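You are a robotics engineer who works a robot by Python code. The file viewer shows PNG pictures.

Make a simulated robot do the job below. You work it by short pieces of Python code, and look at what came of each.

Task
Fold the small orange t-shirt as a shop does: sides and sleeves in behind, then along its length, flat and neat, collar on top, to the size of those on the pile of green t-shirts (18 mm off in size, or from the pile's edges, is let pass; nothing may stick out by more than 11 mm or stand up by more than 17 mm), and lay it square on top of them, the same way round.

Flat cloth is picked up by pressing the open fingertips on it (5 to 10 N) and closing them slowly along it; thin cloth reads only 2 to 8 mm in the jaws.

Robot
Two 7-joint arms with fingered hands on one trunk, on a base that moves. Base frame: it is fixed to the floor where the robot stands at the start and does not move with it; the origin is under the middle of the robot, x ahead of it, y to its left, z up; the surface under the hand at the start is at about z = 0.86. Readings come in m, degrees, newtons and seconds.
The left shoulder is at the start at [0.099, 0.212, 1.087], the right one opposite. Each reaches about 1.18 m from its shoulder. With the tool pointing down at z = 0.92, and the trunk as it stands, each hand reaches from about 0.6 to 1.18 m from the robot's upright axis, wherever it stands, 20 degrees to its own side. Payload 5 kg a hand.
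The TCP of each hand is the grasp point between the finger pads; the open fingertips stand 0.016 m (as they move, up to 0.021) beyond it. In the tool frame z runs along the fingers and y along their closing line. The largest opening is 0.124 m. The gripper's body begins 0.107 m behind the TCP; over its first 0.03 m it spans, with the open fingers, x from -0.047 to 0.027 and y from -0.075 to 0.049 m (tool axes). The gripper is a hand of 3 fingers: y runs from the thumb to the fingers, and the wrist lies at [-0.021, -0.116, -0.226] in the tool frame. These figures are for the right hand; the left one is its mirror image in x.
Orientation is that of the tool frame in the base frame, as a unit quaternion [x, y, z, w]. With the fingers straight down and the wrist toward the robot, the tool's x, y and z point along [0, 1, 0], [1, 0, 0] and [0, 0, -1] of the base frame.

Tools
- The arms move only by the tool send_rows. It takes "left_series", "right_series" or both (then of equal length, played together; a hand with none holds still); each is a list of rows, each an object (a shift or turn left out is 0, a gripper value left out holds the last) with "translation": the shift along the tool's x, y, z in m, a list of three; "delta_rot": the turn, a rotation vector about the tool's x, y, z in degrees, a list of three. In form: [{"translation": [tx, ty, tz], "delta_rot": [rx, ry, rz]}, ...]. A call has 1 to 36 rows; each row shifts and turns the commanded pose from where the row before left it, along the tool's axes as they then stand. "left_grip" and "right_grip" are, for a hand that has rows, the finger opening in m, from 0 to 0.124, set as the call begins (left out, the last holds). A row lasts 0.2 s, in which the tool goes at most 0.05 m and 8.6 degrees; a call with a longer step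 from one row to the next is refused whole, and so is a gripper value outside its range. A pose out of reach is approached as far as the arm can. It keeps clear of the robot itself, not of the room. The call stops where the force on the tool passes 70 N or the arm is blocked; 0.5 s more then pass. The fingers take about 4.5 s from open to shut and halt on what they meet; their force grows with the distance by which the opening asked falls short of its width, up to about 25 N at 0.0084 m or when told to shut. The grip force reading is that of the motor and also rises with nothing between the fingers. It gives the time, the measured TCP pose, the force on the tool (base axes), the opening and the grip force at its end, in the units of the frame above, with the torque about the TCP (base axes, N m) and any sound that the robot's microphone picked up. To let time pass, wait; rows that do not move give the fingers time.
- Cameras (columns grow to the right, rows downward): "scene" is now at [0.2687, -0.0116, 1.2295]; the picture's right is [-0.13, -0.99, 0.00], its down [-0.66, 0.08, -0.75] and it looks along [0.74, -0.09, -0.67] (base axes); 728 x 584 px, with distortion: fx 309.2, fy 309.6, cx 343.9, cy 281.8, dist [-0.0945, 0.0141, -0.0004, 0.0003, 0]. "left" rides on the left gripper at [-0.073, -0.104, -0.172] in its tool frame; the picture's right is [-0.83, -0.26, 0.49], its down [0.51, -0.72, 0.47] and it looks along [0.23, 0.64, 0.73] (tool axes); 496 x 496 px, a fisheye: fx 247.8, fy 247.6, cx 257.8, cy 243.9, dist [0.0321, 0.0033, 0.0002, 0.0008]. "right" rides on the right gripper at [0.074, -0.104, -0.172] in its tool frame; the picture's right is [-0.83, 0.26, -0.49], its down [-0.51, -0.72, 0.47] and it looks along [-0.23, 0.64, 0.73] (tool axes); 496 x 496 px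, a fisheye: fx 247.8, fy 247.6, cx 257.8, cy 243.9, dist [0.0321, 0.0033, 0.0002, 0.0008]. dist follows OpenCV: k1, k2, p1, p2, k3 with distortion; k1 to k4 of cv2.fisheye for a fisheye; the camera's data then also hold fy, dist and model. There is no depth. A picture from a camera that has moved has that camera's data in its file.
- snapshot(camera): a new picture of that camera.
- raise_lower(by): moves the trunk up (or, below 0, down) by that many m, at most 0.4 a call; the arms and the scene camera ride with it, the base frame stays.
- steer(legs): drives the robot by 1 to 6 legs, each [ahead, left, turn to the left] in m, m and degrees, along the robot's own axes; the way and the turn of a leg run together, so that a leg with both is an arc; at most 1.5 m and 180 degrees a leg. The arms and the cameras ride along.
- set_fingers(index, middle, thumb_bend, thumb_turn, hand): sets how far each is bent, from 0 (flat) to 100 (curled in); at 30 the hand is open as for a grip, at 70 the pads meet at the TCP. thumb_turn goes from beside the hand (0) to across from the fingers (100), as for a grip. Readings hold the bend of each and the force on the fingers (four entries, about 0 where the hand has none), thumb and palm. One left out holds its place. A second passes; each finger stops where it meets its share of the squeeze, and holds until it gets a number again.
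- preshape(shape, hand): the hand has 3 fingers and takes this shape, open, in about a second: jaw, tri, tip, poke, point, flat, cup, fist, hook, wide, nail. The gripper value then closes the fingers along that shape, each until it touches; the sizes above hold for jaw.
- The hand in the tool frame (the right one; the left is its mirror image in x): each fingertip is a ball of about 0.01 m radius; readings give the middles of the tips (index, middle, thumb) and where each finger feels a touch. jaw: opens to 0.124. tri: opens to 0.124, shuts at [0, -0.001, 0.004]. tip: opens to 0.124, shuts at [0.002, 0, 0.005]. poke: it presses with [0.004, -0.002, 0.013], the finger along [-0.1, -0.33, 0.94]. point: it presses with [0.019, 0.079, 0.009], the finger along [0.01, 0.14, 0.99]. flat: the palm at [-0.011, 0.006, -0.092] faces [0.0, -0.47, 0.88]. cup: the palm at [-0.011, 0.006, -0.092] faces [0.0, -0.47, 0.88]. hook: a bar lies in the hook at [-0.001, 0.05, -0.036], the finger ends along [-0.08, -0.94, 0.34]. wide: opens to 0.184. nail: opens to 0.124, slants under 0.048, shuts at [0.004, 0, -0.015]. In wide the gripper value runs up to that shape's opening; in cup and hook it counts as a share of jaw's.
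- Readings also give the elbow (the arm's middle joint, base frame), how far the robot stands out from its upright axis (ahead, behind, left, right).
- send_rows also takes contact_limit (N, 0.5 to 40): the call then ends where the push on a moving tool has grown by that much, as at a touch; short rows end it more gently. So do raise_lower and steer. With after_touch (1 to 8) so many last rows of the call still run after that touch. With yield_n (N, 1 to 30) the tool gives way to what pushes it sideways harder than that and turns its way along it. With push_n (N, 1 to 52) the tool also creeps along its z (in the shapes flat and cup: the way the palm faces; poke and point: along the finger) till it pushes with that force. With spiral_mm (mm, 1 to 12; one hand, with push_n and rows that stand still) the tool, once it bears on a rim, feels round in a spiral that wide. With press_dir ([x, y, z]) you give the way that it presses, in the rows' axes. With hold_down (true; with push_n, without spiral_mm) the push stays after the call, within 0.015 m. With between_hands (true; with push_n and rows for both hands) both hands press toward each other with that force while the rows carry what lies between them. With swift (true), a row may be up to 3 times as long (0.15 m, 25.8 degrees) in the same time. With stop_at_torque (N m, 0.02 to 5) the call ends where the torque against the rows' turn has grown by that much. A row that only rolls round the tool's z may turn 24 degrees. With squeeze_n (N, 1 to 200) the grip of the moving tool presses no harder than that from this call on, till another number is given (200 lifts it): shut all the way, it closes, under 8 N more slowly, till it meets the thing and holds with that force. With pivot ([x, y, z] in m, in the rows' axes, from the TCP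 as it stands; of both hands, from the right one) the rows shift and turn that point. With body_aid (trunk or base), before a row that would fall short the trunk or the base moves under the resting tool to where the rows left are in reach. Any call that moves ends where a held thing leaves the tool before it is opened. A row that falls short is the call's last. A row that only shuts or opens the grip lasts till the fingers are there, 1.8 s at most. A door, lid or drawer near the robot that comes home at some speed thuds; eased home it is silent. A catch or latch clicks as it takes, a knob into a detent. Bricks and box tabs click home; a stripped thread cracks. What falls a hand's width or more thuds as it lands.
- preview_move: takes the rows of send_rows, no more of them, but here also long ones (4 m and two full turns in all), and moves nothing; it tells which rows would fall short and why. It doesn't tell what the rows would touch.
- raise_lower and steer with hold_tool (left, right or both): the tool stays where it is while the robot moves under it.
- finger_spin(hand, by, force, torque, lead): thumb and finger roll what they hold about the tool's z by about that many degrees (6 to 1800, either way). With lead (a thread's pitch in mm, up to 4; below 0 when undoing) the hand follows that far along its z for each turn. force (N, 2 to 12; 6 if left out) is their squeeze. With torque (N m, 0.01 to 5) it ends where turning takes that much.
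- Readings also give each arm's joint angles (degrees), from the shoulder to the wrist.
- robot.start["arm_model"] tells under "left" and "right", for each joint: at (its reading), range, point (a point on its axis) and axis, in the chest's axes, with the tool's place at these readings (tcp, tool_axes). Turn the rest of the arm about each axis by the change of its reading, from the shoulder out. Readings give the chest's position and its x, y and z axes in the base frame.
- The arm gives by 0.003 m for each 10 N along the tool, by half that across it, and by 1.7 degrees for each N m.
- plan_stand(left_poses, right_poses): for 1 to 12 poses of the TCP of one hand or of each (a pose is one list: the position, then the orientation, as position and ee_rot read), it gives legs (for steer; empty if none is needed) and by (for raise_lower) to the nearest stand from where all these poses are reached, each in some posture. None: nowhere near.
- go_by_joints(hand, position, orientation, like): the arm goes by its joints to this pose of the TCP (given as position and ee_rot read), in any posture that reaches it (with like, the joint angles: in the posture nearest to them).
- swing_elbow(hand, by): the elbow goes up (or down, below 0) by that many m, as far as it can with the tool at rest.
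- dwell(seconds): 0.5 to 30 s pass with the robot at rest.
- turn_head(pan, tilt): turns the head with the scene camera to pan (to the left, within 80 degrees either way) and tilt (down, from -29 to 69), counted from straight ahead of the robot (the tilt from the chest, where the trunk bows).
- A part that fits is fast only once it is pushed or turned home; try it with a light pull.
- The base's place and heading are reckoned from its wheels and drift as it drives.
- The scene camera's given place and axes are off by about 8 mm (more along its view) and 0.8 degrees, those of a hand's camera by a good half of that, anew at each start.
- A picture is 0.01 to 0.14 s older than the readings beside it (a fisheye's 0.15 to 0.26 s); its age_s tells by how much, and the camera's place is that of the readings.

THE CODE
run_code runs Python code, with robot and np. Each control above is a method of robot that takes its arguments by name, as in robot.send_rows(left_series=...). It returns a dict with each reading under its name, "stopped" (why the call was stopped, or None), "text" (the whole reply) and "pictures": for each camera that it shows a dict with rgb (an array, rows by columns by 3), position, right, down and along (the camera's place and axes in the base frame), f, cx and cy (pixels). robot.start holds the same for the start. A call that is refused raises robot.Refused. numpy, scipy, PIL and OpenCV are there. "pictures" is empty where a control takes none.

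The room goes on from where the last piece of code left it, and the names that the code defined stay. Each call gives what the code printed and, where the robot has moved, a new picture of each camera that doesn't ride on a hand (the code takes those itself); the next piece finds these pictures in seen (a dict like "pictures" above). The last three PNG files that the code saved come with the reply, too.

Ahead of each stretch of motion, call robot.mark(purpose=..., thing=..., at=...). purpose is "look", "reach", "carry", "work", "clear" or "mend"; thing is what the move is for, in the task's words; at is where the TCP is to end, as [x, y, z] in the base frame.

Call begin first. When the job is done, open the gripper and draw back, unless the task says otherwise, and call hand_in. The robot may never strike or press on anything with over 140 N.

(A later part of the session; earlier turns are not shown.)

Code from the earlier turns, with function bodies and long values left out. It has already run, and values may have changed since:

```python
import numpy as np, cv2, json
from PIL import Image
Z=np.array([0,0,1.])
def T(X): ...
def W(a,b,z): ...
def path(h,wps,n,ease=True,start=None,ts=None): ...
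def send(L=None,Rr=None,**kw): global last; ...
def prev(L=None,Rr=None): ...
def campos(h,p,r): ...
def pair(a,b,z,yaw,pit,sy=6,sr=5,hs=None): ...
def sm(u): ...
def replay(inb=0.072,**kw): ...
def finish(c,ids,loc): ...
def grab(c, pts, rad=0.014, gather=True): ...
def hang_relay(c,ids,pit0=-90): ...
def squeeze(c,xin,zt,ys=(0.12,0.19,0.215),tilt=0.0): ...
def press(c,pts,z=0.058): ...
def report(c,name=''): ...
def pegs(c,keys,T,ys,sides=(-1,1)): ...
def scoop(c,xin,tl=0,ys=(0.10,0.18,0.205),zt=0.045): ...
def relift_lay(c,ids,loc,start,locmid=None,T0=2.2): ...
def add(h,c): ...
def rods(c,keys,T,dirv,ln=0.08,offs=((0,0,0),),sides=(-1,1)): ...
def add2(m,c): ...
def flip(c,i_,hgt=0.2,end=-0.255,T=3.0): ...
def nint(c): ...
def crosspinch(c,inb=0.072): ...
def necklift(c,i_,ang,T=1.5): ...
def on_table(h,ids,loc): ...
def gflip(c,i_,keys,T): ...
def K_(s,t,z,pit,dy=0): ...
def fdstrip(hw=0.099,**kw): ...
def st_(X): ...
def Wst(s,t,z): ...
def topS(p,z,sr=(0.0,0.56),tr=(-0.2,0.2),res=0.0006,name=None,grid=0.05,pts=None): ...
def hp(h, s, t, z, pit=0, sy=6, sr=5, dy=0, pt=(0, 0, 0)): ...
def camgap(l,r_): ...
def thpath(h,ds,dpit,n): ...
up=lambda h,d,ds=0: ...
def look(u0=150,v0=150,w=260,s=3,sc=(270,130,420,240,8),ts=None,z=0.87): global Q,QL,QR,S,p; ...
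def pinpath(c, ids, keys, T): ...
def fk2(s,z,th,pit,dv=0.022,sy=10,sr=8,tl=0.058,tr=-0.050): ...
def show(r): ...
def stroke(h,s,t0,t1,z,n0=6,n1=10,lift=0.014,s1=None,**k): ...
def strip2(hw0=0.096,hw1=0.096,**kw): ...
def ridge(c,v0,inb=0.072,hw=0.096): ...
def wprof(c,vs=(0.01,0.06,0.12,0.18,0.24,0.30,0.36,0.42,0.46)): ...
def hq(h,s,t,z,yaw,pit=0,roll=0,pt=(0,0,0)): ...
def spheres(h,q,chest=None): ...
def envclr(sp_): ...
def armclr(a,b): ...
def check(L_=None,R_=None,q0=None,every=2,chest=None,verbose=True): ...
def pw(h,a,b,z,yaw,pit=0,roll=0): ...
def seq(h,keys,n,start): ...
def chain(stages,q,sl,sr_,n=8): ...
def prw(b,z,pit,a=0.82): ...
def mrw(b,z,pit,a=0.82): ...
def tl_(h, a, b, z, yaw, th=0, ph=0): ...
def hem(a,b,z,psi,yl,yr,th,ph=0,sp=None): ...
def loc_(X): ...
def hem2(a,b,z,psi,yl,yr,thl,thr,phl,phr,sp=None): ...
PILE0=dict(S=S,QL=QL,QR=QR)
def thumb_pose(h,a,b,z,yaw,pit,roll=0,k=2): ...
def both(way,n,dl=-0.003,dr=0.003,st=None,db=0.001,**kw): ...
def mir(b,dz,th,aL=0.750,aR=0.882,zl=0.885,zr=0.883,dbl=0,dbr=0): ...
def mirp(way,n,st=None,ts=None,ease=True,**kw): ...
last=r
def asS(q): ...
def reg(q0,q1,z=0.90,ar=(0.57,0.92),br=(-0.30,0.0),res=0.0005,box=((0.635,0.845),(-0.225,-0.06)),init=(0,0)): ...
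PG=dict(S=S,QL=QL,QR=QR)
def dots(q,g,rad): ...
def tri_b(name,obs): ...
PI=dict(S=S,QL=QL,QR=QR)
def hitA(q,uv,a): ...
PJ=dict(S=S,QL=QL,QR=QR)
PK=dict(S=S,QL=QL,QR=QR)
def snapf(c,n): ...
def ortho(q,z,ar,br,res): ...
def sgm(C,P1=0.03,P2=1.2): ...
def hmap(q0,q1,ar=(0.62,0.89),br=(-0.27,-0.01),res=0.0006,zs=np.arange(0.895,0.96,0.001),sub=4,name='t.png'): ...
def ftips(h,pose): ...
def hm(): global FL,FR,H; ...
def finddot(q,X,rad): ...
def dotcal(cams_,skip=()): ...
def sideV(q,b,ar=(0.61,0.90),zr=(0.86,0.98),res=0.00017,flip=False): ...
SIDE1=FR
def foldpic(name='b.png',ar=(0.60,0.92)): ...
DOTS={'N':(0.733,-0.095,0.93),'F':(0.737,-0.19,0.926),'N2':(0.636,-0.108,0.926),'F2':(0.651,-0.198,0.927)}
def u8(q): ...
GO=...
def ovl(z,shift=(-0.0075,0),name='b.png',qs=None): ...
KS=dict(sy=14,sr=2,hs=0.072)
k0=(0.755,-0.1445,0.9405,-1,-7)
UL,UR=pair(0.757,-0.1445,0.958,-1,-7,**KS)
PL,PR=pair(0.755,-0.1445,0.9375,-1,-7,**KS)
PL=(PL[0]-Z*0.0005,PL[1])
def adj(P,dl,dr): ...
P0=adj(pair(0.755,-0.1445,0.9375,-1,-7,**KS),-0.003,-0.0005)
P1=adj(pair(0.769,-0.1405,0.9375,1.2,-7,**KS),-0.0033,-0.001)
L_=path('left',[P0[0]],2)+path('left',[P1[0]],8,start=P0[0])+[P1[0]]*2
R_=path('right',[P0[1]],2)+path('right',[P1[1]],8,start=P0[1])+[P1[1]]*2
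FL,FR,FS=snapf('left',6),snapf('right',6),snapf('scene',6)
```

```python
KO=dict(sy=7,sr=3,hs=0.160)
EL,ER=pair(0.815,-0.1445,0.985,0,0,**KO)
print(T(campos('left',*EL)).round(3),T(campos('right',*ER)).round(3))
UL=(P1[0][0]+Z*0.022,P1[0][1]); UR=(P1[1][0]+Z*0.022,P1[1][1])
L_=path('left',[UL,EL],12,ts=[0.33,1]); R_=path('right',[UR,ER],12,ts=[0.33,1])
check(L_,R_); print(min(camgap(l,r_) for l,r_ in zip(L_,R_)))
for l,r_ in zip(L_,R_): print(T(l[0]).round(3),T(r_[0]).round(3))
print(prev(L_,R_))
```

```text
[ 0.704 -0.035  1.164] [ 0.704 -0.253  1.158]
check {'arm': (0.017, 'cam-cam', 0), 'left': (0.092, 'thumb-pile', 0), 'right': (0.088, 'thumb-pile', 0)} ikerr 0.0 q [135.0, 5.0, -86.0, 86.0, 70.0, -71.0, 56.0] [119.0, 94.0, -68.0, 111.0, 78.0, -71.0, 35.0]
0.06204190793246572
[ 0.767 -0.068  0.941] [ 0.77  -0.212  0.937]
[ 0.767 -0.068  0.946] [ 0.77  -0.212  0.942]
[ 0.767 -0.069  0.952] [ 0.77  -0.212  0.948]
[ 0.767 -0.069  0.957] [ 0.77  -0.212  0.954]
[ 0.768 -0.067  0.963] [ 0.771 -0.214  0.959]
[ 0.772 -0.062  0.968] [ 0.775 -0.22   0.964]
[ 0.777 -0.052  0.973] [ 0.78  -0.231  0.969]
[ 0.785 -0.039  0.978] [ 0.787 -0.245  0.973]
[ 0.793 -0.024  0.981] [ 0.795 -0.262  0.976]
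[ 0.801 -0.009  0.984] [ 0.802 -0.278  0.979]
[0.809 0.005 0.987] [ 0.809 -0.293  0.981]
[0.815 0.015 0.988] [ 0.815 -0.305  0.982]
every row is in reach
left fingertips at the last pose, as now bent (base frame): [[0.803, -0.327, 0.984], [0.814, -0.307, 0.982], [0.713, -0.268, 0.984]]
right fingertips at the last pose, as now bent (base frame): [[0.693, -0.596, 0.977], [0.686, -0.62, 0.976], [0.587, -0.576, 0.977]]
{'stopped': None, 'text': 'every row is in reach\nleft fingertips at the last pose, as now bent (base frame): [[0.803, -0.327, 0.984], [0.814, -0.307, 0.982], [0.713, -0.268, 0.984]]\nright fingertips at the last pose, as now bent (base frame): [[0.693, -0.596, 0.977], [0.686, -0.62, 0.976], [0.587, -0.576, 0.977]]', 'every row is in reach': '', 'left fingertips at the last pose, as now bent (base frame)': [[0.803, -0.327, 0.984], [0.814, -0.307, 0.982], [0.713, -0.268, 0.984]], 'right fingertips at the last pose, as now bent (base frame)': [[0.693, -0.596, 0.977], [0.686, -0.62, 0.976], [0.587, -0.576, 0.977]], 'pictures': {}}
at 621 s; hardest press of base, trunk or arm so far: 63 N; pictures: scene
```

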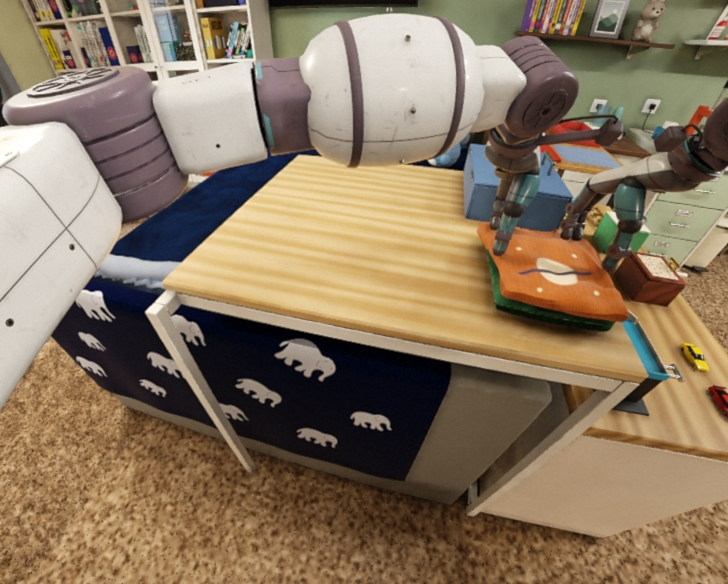

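```python
robot.mark(purpose='clear',thing='orange t-shirt',at=[float(x) for x in ER[0]])
r=send(L_+[EL],R_+[ER])
FL,FR,FS=snapf('left',10),snapf('right',10),snapf('scene',10)
dotcal(dict(S=FS,L=FL,R=FR)); ovl(0.918)
look(0,60,436,2,sc=(450,180,680,360,6))
```

```text
t 623.8 stopped None
left T [0.8151 0.0152 0.9885] z [-0.01 -0.05 -1.  ] y [ 0.99 -0.12 -0.  ] F [ 0.5  0.6 -0.1] gap 0.0867 gf 0.1 ff [0.0, 0.0, 0.0, 0.0, 0.0, 0.1]
right T [ 0.8147 -0.305   0.9812] z [ 0.    0.06 -1.  ] y [0.99 0.12 0.01] F [-0.1  0.5  0. ] gap 0.0874 gf 0.1 ff [0.0, 0.1, 0.1, 0.0, 0.0, 0.1]
  elbows [0.448 0.419 1.164] [ 0.353 -0.602  1.1  ] j [135.0, 5.0, -86.0, 85.0, 71.0, -71.0, 56.0] [117.0, 94.0, -66.0, 112.0, 78.0, -71.0, 36.0]
N [ 0.7335 -0.0926  0.934 ] h 30.0 {'S': [0.4, -0.5], 'L': [-1.3, 0.9], 'R': [0.2, 1.1]}
F [ 0.7442 -0.1872  0.9294] h 25.4 {'S': [-0.4, -0.4], 'R': [0.2, 1.0]}
N2 missing
F2 [ 0.6539 -0.1952  0.9271] h 23.1 {'S': [-0.6, -0.4], 'R': [0.4, 1.2]}
{'S': array([0.2 , 0.43]), 'L': array([ 1.25, -0.85]), 'R': array([-0.27, -1.09])}
at 624 s; hardest press of base, trunk or arm so far: 63 N; pictures: scene, b.png, a.png, s.png
```

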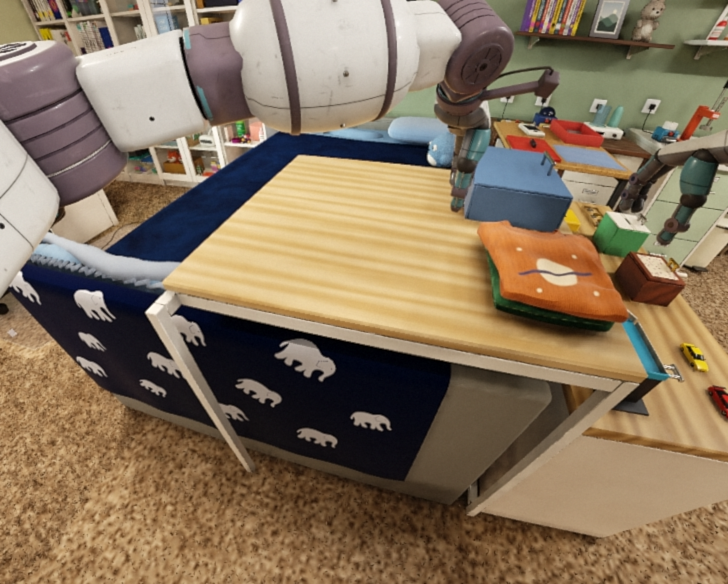

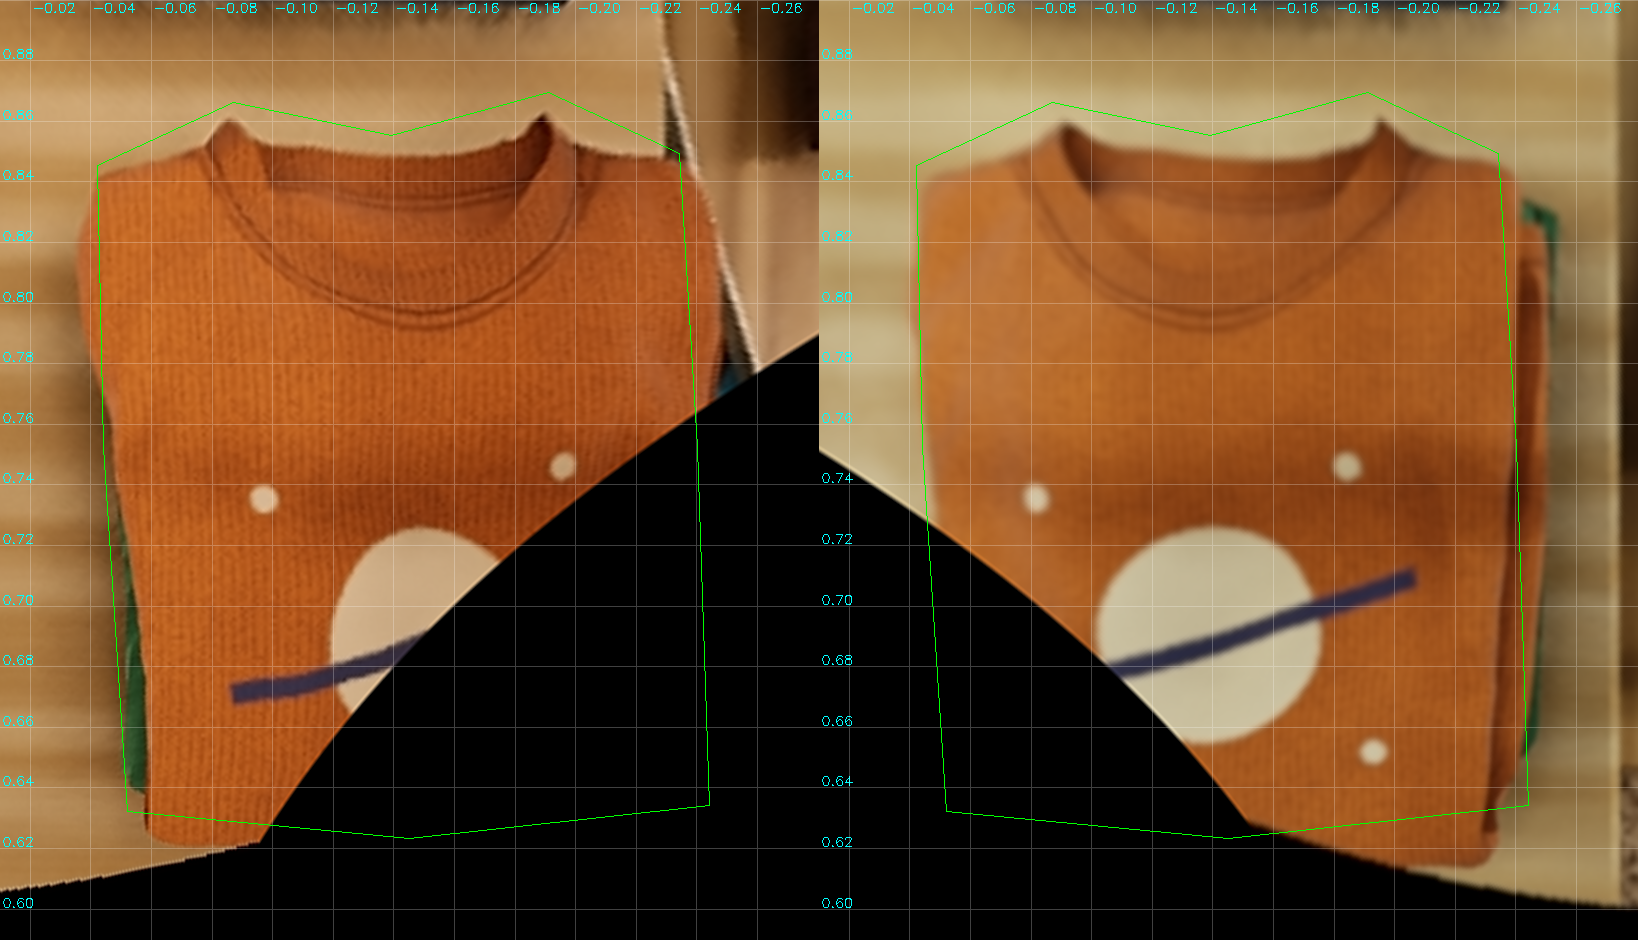

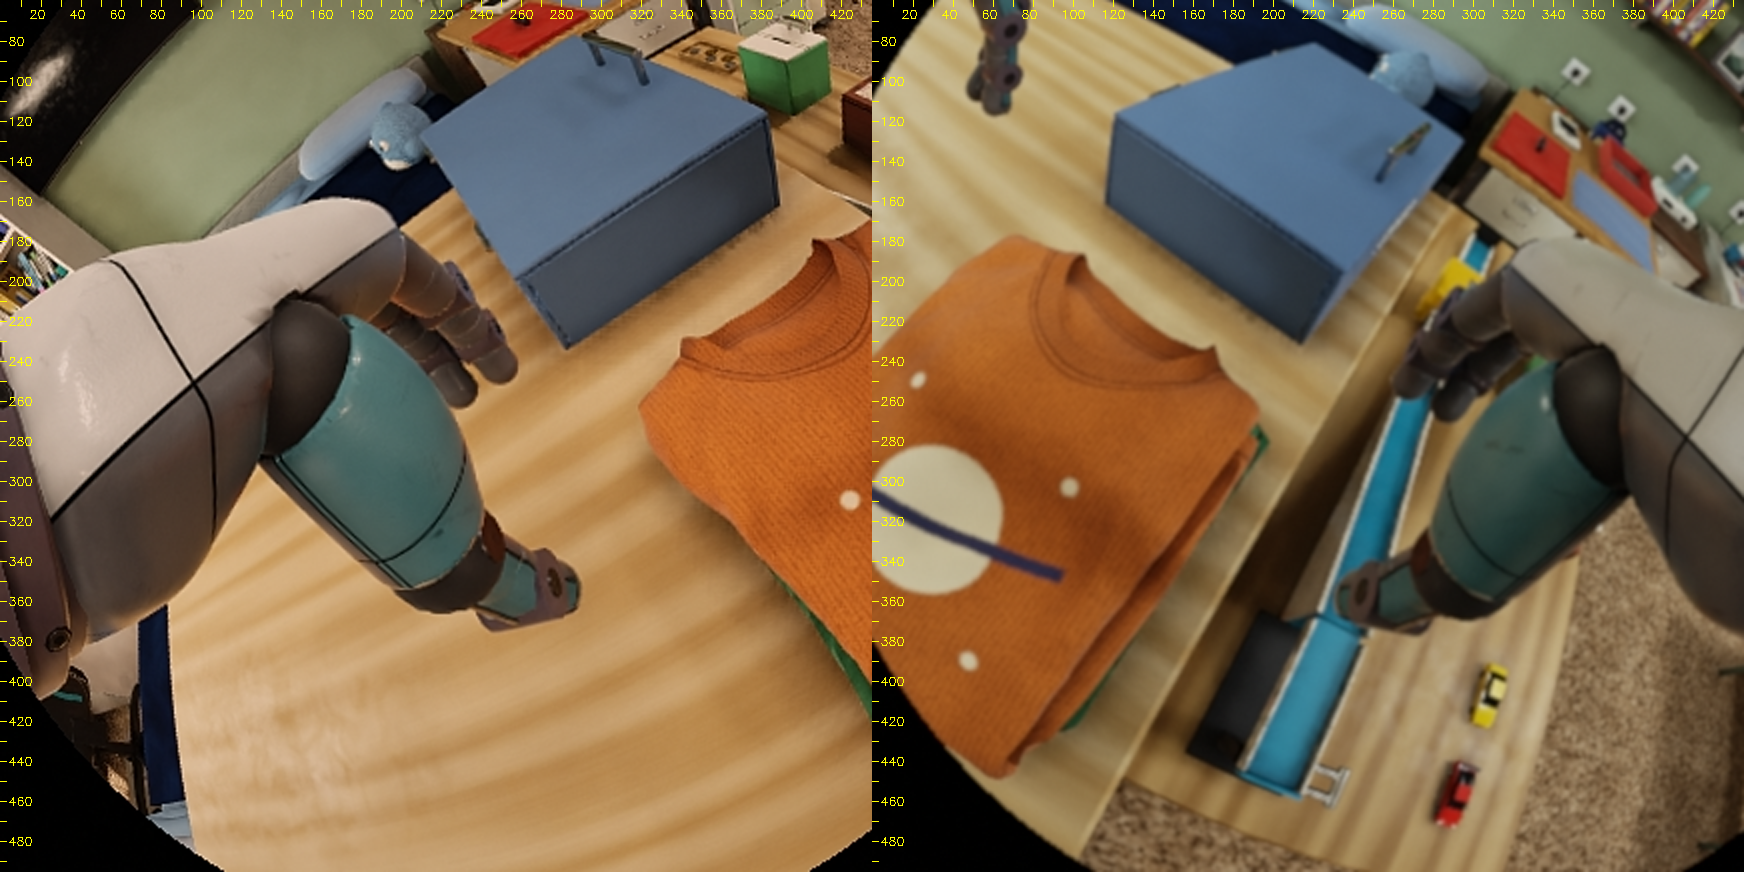

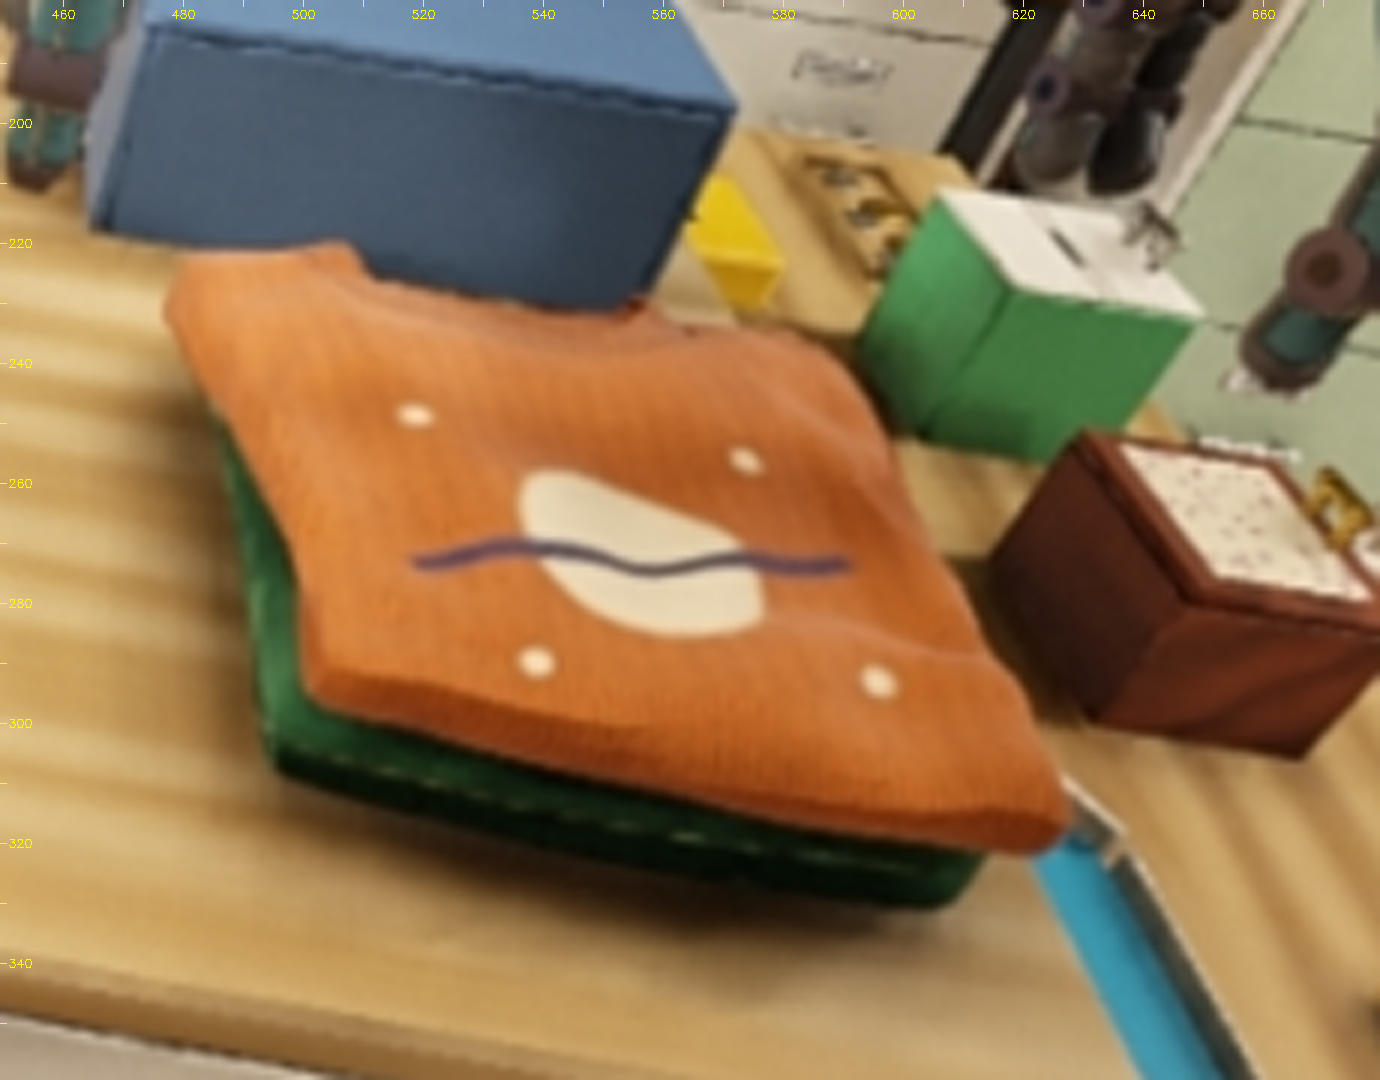

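```python
def iscam(v): return isinstance(v,dict) and 'rgb' in v and 'position' in v
names=[]
for k,v in list(globals().items()):
    if iscam(v): names.append((k,v['rgb'].shape[:2],T(np.array(v['position'])).round(3).tolist()))
    elif isinstance(v,dict) and any(iscam(x) for x in v.values()): names.append((k,'dict',[ (kk,T(np.array(x['position'])).round(3).tolist()) for kk,x in v.items() if iscam(x)]))
for n in names: print(n)
def strip(q,z,br,ar=(0.60,0.88),res=0.0002,gam=0.6):
    im=np.clip(ortho(q,z,ar,br,res),0,255); im=np.clip(im+(im-cv2.GaussianBlur(im,(0,0),8))*0.8,0,255)
    im=np.ascontiguousarray((255*(im/255)**gam).astype(np.uint8)); ov=im.copy()
    for a in np.arange(np.ceil(ar[0]/0.02)*0.02,ar[1],0.02):
        r=int((ar[1]-a)/res); cv2.line(ov,(0,r),(im.shape[1],r),(255,255,255),1)
        for m in (im,ov): cv2.putText(m,f'{a:.2f}',(2,r-2),0,0.45,(0,255,255),1)
    for b in np.arange(np.ceil(br[0]/0.01)*0.01,br[1],0.01):
        c=int((br[1]-b)/res); cv2.line(ov,(c,0),(c,im.shape[0]),(255,255,255),1)
        for m in (im,ov): cv2.putText(m,f'{b:.2f}',(c+2,12),0,0.4,(0,255,255),1)
    return cv2.addWeighted(im,0.8,ov,0.2,0)
Image.fromarray(np.hstack([strip(FL,0.895,(-0.10,-0.01)),strip(FR,0.895,(-0.29,-0.20))])).save('b.png')
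```

```text
('seen', 'dict', [('scene', [0.254, 0.091, 1.227])])
('p', (584, 728), [0.254, 0.091, 1.227])
('v', (584, 728), [0.253, 0.087, 1.223])
('C0', 'dict', [('scene', [0.252, 0.086, 1.228]), ('left', [0.516, 0.308, 1.268]), ('right', [0.567, -0.003, 1.291])])
('Q', 'dict', [('left', [0.704, -0.036, 1.165]), ('right', [0.703, -0.253, 1.156])])
('S', (584, 728), [0.253, 0.087, 1.223])
('P2', 'dict', [('left', [0.867, 0.359, 1.244]), ('right', [0.868, 0.107, 1.238]), ('scene', [0.253, 0.091, 1.23])])
('C', 'dict', [('scene', [0.253, 0.087, 1.223]), ('left', [0.778, 0.343, 1.159]), ('right', [0.787, 0.125, 1.186])])
('P3', 'dict', [('left', [0.698, 0.363, 1.131]), ('right', [0.695, 0.107, 1.124]), ('scene', [0.253, 0.091, 1.23])])
('P4', 'dict', [('left', [0.698, 0.36, 1.244]), ('right', [0.699, 0.115, 1.237]), ('scene', [0.253, 0.091, 1.229])])
('P5', 'dict', [('left', [0.863, 0.359, 1.089]), ('right', [0.862, 0.116, 1.082]), ('scene', [0.252, 0.09, 1.233])])
('P6', 'dict', [('left', [0.776, 0.338, 1.171]), ('right', [0.787, 0.124, 1.18]), ('scene', [0.254, 0.091, 1.227])])
('P7', 'dict', [('scene', [0.253, 0.091, 1.23]), ('left', [0.777, 0.338, 1.171]), ('right', [0.837, 0.114, 1.161])])
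('P8', 'dict', [('left', [0.796, 0.13, 1.093]), ('right', [0.84, 0.136, 1.088]), ('scene', [0.253, 0.091, 1.23])])
('P9', 'dict', [('left', [0.815, 0.385, 1.116]), ('right', [0.807, 0.144, 1.127]), ('scene', [0.252, 0.086, 1.226])])
('P10', 'dict', [('left', [0.77, -0.114, 1.32]), ('right', [0.772, -0.159, 1.317]), ('scene', [0.253, 0.091, 1.23])])
('P11', 'dict', [('left', [0.529, -0.121, 1.123]), ('right', [0.531, -0.165, 1.116]), ('scene', [0.253, 0.091, 1.229])])
('Q2', 'dict', [('scene', [0.253, 0.091, 1.229]), ('left', [0.529, -0.121, 1.123]), ('right', [0.531, -0.165, 1.116])])
('PH', 'dict', [('S', [0.252, 0.087, 1.225]), ('QL', [0.703, 0.163, 1.089]), ('QR', [0.832, 0.002, 1.136])])
('QL', (496, 496), [0.707, -0.033, 1.153])
('QR', (496, 496), [0.703, -0.252, 1.163])
('c_', (496, 496), [0.92, 0.24, 1.055])
('Q0', 'dict', [('left', [0.817, 0.292, 1.048]), ('right', [0.896, 0.144, 1.043])])
('Q5', 'dict', [('left', [0.594, 0.284, 1.542]), ('right', [0.75, 0.187, 1.54])])
('PILE0', 'dict', [('S', [0.253, 0.087, 1.224]), ('QL', [0.59, -0.067, 1.453]), ('QR', [0.843, 0.021, 1.529])])
('C6', 'dict', [('scene', [0.253, 0.087, 1.223]), ('left', [0.778, 0.343, 1.159]), ('right', [0.787, 0.125, 1.186])])
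('S0', (584, 728), [0.252, 0.087, 1.226])
('QL0', (496, 496), [0.686, 0.103, 1.099])
('S1', (584, 728), [0.253, 0.087, 1.224])
('S2', (584, 728), [0.252, 0.087, 1.225])
('PA', 'dict', [('scene', [0.252, 0.087, 1.226]), ('left', [0.686, 0.106, 1.135]), ('right', [0.806, -0.099, 1.139])])
('PB', 'dict', [('scene', [0.252, 0.087, 1.225]), ('left', [0.668, 0.415, 1.066]), ('right', [0.827, 0.057, 1.139])])
('PG', 'dict', [('S', [0.252, 0.087, 1.224]), ('QL', [0.668, 0.415, 1.066]), ('QR', [0.64, -0.249, 1.109])])
('PI', 'dict', [('S', [0.253, 0.087, 1.224]), ('QL', [0.797, 0.029, 1.096]), ('QR', [0.848, 0.027, 1.108])])
('PJ', 'dict', [('S', [0.253, 0.087, 1.224]), ('QL', [0.593, -0.118, 1.249]), ('QR', [0.591, -0.166, 1.262])])
('QQ', 'dict', [('left', [0.614, -0.126, 1.097]), ('right', [0.614, -0.174, 1.087])])
('PK', 'dict', [('S', [0.252, 0.087, 1.225]), ('QL', [0.695, -0.11, 1.144]), ('QR', [0.694, -0.17, 1.157])])
('FL', (496, 496), [0.707, -0.033, 1.153])
('FR', (496, 496), [0.703, -0.252, 1.163])
('FS', (584, 728), [0.253, 0.087, 1.223])
('FR8', (496, 496), [0.735, -0.451, 1.01])
('SIDE1', (496, 496), [0.735, -0.451, 1.01])
('PM', 'dict', [('S', [0.253, 0.087, 1.223]), ('QL', [0.693, -0.112, 1.157]), ('QR', [0.692, -0.171, 1.168])])
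at 624 s; hardest press of base, trunk or arm so far: 63 N; pictures: b.png
```

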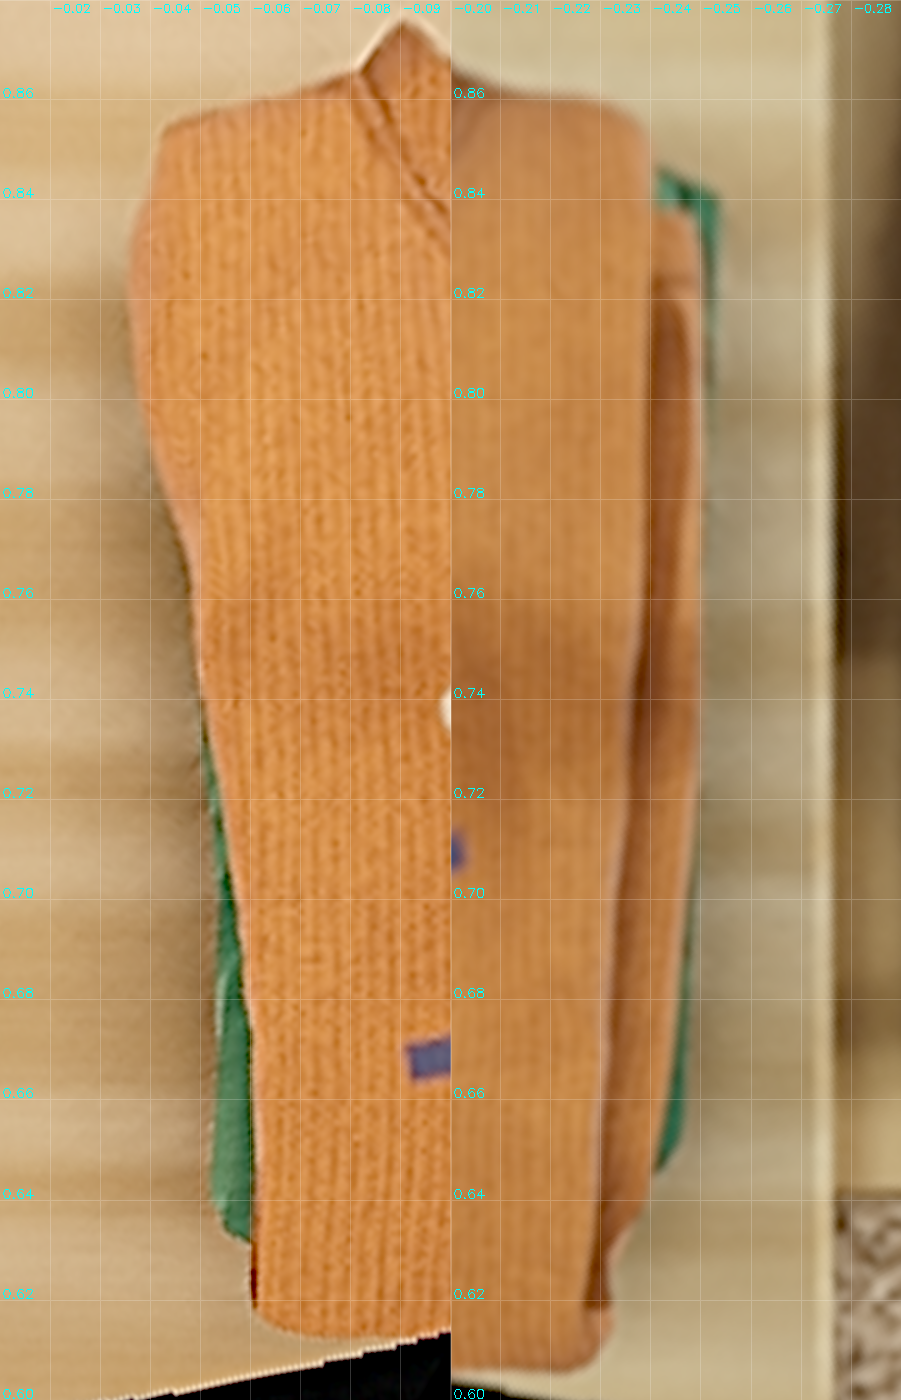

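```python
def full(q,z,ar=(0.58,0.92),br=(-0.29,-0.0),res=0.0005,gam=0.55): 
    im=np.clip(ortho(q,z,ar,br,res),0,255); im=np.ascontiguousarray((255*(im/255)**gam).astype(np.uint8)); ov=im.copy()
    for a in np.arange(np.ceil(ar[0]/0.02)*0.02,ar[1],0.02):
        r=int((ar[1]-a)/res); cv2.line(ov,(0,r),(im.shape[1],r),(255,255,255),1)
        for m in (im,ov): cv2.putText(m,f'{a:.2f}',(2,r-2),0,0.4,(0,255,255),1)
    for b in np.arange(np.ceil(br[0]/0.02)*0.02,br[1],0.02):
        c=int((br[1]-b)/res); cv2.line(ov,(c,0),(c,im.shape[0]),(255,255,255),1)
        for m in (im,ov): cv2.putText(m,f'{-b:.2f}',(c+2,12),0,0.4,(0,255,255),1)
    im=cv2.addWeighted(im,0.8,ov,0.2,0)
    cv2.polylines(im,[np.array([[(br[1]-b)/res,(ar[1]-a)/res] for a,b in GO]).round().astype(np.int32)],False,(255,0,255),1)
    return im
row1=[full(PILE0['QL'],0.895),full(PG['QR'],0.895),full(PI['QR'],0.895)]
row2=[full(PJ['QL'],0.895),full(PJ['QR'],0.895),full(PK['QR'],0.895)]
Image.fromarray(np.vstack([np.hstack(row1),np.hstack(row2)])).save('b.png')
Image.fromarray(sideV(SIDE1,-0.245,zr=(0.85,0.96))).save('a.png')
```

```text
at 624 s; hardest press of base, trunk or arm so far: 63 N; pictures: b.png, a.png
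```

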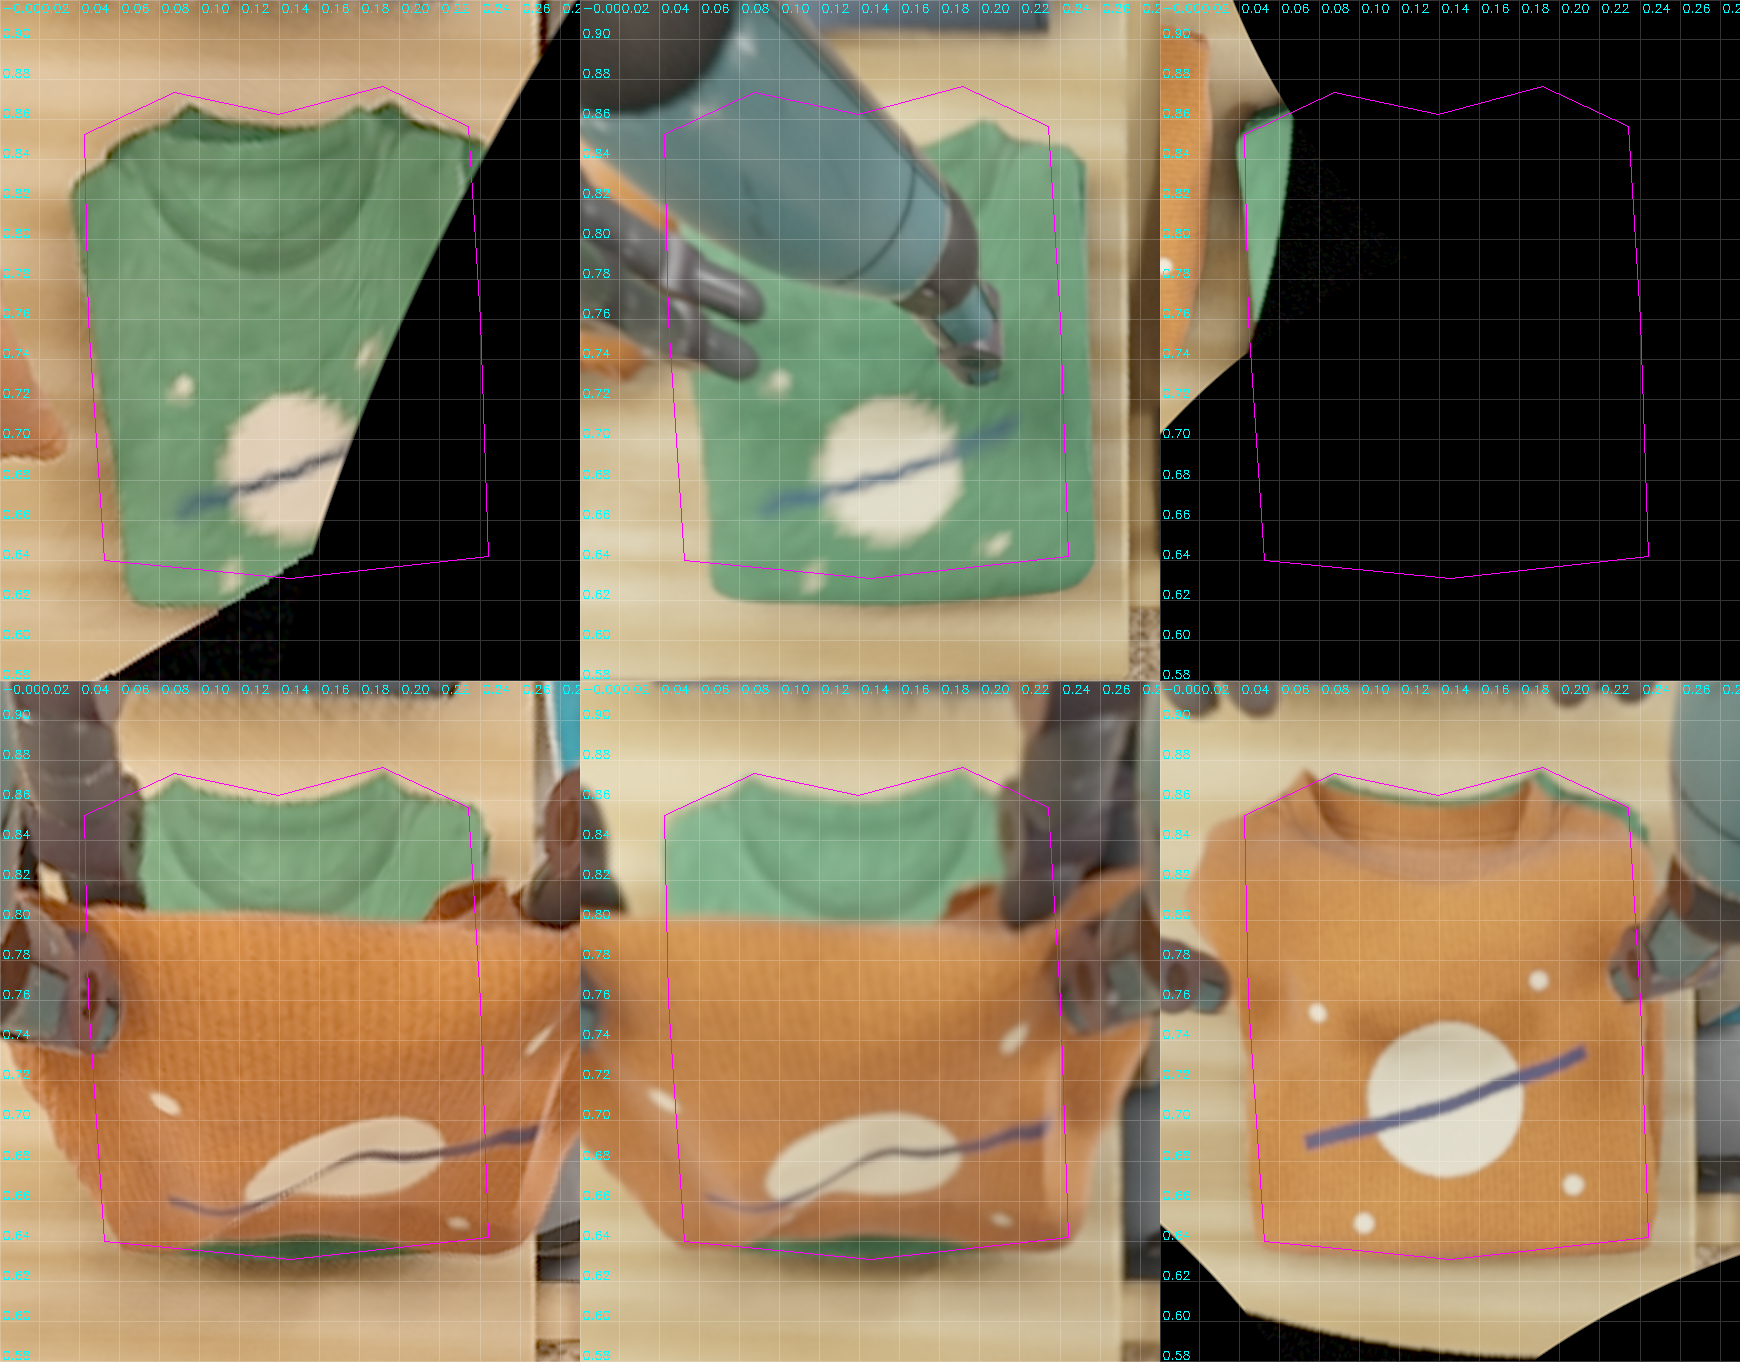

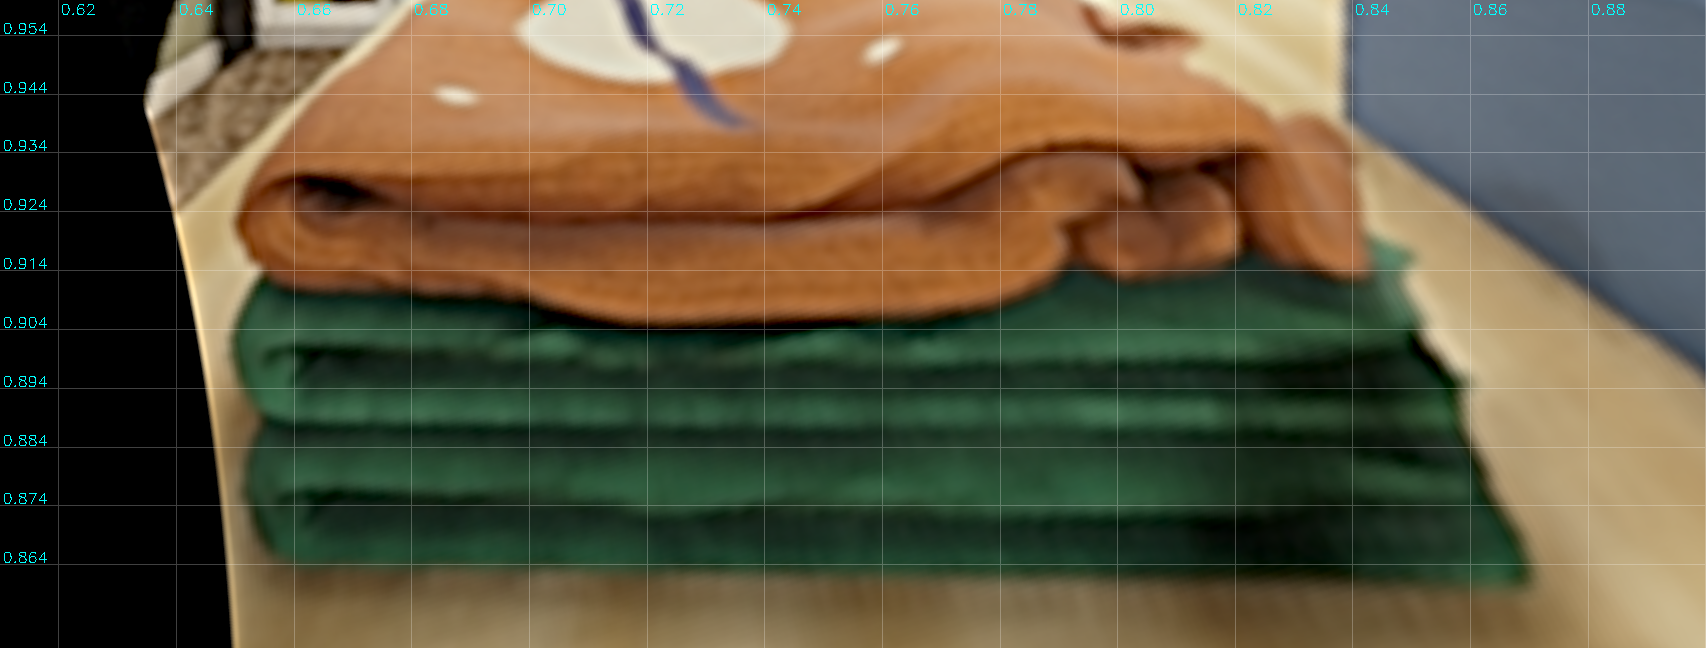

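```python
PN=dict(S=FS,QL=FL,QR=FR)
K4=dict(sy=6,sr=5,hs=0.063)
for key in [(0.715,-0.143,0.933,0,2),(0.724,-0.151,0.933,1.5,2)]:
    PL,PR=pair(*key,**K4)
    print(key)
    for h,P in (('left',PL),('right',PR)):
        print(h,T(P[0]).round(4),ftips(h,P).round(4).tolist())
    print(camgap(PL,PR))
print(last['left_wrist_torque'],last['right_wrist_torque'],last['left_contact_force'],last['right_contact_force'])
```

```text
(0.715, -0.143, 0.933, 0, 2)
left [ 0.715 -0.08   0.936] [[0.7671, -0.0937, 0.9331], [0.7684, -0.0708, 0.9312], [0.661, -0.0741, 0.9299]]
right [ 0.715 -0.206  0.93 ] [[0.7667, -0.1915, 0.9286], [0.7691, -0.2162, 0.9258], [0.6614, -0.2111, 0.9238]]
0.03246471140570772
(0.724, -0.151, 0.933, 1.5, 2)
left [ 0.7224 -0.088   0.936 ] [[0.7748, -0.1004, 0.9331], [0.7754, -0.0775, 0.9312], [0.6682, -0.0835, 0.9299]]
right [ 0.7256 -0.214   0.93  ] [[0.777, -0.1981, 0.9286], [0.78, -0.2228, 0.9258], [0.6722, -0.2204, 0.9238]]
0.03246471140570781
[-0.04, 0.11, -0.05] [-0.09, 0.02, -0.06] [0.7, 0.4, -0.1] [0.1, 0.5, 0.0]
at 624 s; hardest press of base, trunk or arm so far: 63 N; pictures: none, as the robot has not moved
```

```python
K4=dict(sy=7,sr=7,hs=0.063)
k0=(0.715,-0.143,0.9345,0,2)
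PL,PR=pair(*k0,**K4); UL,UR=pair(0.722,-0.143,0.962,0,2,**dict(K4,hs=0.068))
for h,P in (('left',PL),('right',PR)): print(h,ftips(h,P).round(4).tolist())
L_=path('left',[UL,PL],13,ts=[0.66,1]); R_=path('right',[UR,PR],13,ts=[0.66,1])
check(L_,R_); g=min(camgap(l,r_) for l,r_ in zip(L_,R_)); print(g)
for l,r_ in zip(L_,R_): print(T(l[0]).round(3),T(r_[0]).round(3))
assert g>0.046
robot.mark(purpose='reach',thing='orange t-shirt',at=[float(x) for x in PR[0]])
r=send(L_+[PL]*3,R_+[PR]*3)
print(last['left_wrist_torque'],last['right_wrist_torque'])
look(0,60,436,2,sc=(450,180,680,360,6))
```

```text
left [[0.7668, -0.0948, 0.9349], [0.7685, -0.072, 0.9322], [0.6611, -0.0733, 0.9314]]
right [[0.7665, -0.1905, 0.9304], [0.7693, -0.2151, 0.9267], [0.6615, -0.2119, 0.9253]]
check {'arm': (0.005, 'cam-cam', 12), 'left': (0.081, 'thumb-pile', 12), 'right': (0.075, 'thumb-pile', 12)} ikerr 0.0 q [133.0, 3.0, -88.0, 101.0, 62.0, -73.0, 76.0] [114.0, 98.0, -70.0, 131.0, 70.0, -66.0, 56.0]
0.04850086282587625
[0.805 0.005 0.988] [ 0.805 -0.295  0.981]
[ 0.792 -0.007  0.987] [ 0.792 -0.281  0.98 ]
[ 0.778 -0.022  0.985] [ 0.778 -0.267  0.979]
[ 0.763 -0.036  0.983] [ 0.763 -0.251  0.976]
[ 0.749 -0.05   0.979] [ 0.749 -0.237  0.973]
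[ 0.737 -0.061  0.975] [ 0.737 -0.225  0.969]
[ 0.728 -0.07   0.971] [ 0.728 -0.217  0.964]
[ 0.723 -0.075  0.966] [ 0.723 -0.211  0.96 ]
[ 0.72  -0.077  0.961] [ 0.72  -0.209  0.955]
[ 0.717 -0.078  0.954] [ 0.717 -0.208  0.948]
[ 0.716 -0.079  0.948] [ 0.716 -0.207  0.942]
[ 0.715 -0.08   0.942] [ 0.715 -0.206  0.936]
[ 0.715 -0.08   0.938] [ 0.715 -0.206  0.932]
t 627.2 stopped None
left T [ 0.7154 -0.0804  0.9376] z [ 0.02 -0.12 -0.99] y [ 0.99 -0.12  0.03] F [0.5 0.3 0.1] gap 0.0867 gf 0.1 ff [0.1, 0.1, 0.0, 0.1, 0.1, 0.0]
right T [ 0.7148 -0.2072  0.9318] z [ 0.02  0.12 -0.99] y [0.99 0.12 0.03] F [ 0.1  0.6 -0.1] gap 0.0874 gf 0.0 ff [0.0, 0.0, 0.0, 0.0, 0.1, 0.0]
  elbows [0.457 0.401 1.145] [ 0.325 -0.613  1.099] j [133.0, 3.0, -88.0, 101.0, 62.0, -72.0, 77.0] [118.0, 98.0, -73.0, 131.0, 70.0, -67.0, 56.0]
[0.0, 0.09, -0.04] [-0.07, 0.02, -0.05]
at 630 s; hardest press of base, trunk or arm so far: 63 N; pictures: scene, a.png, s.png
```

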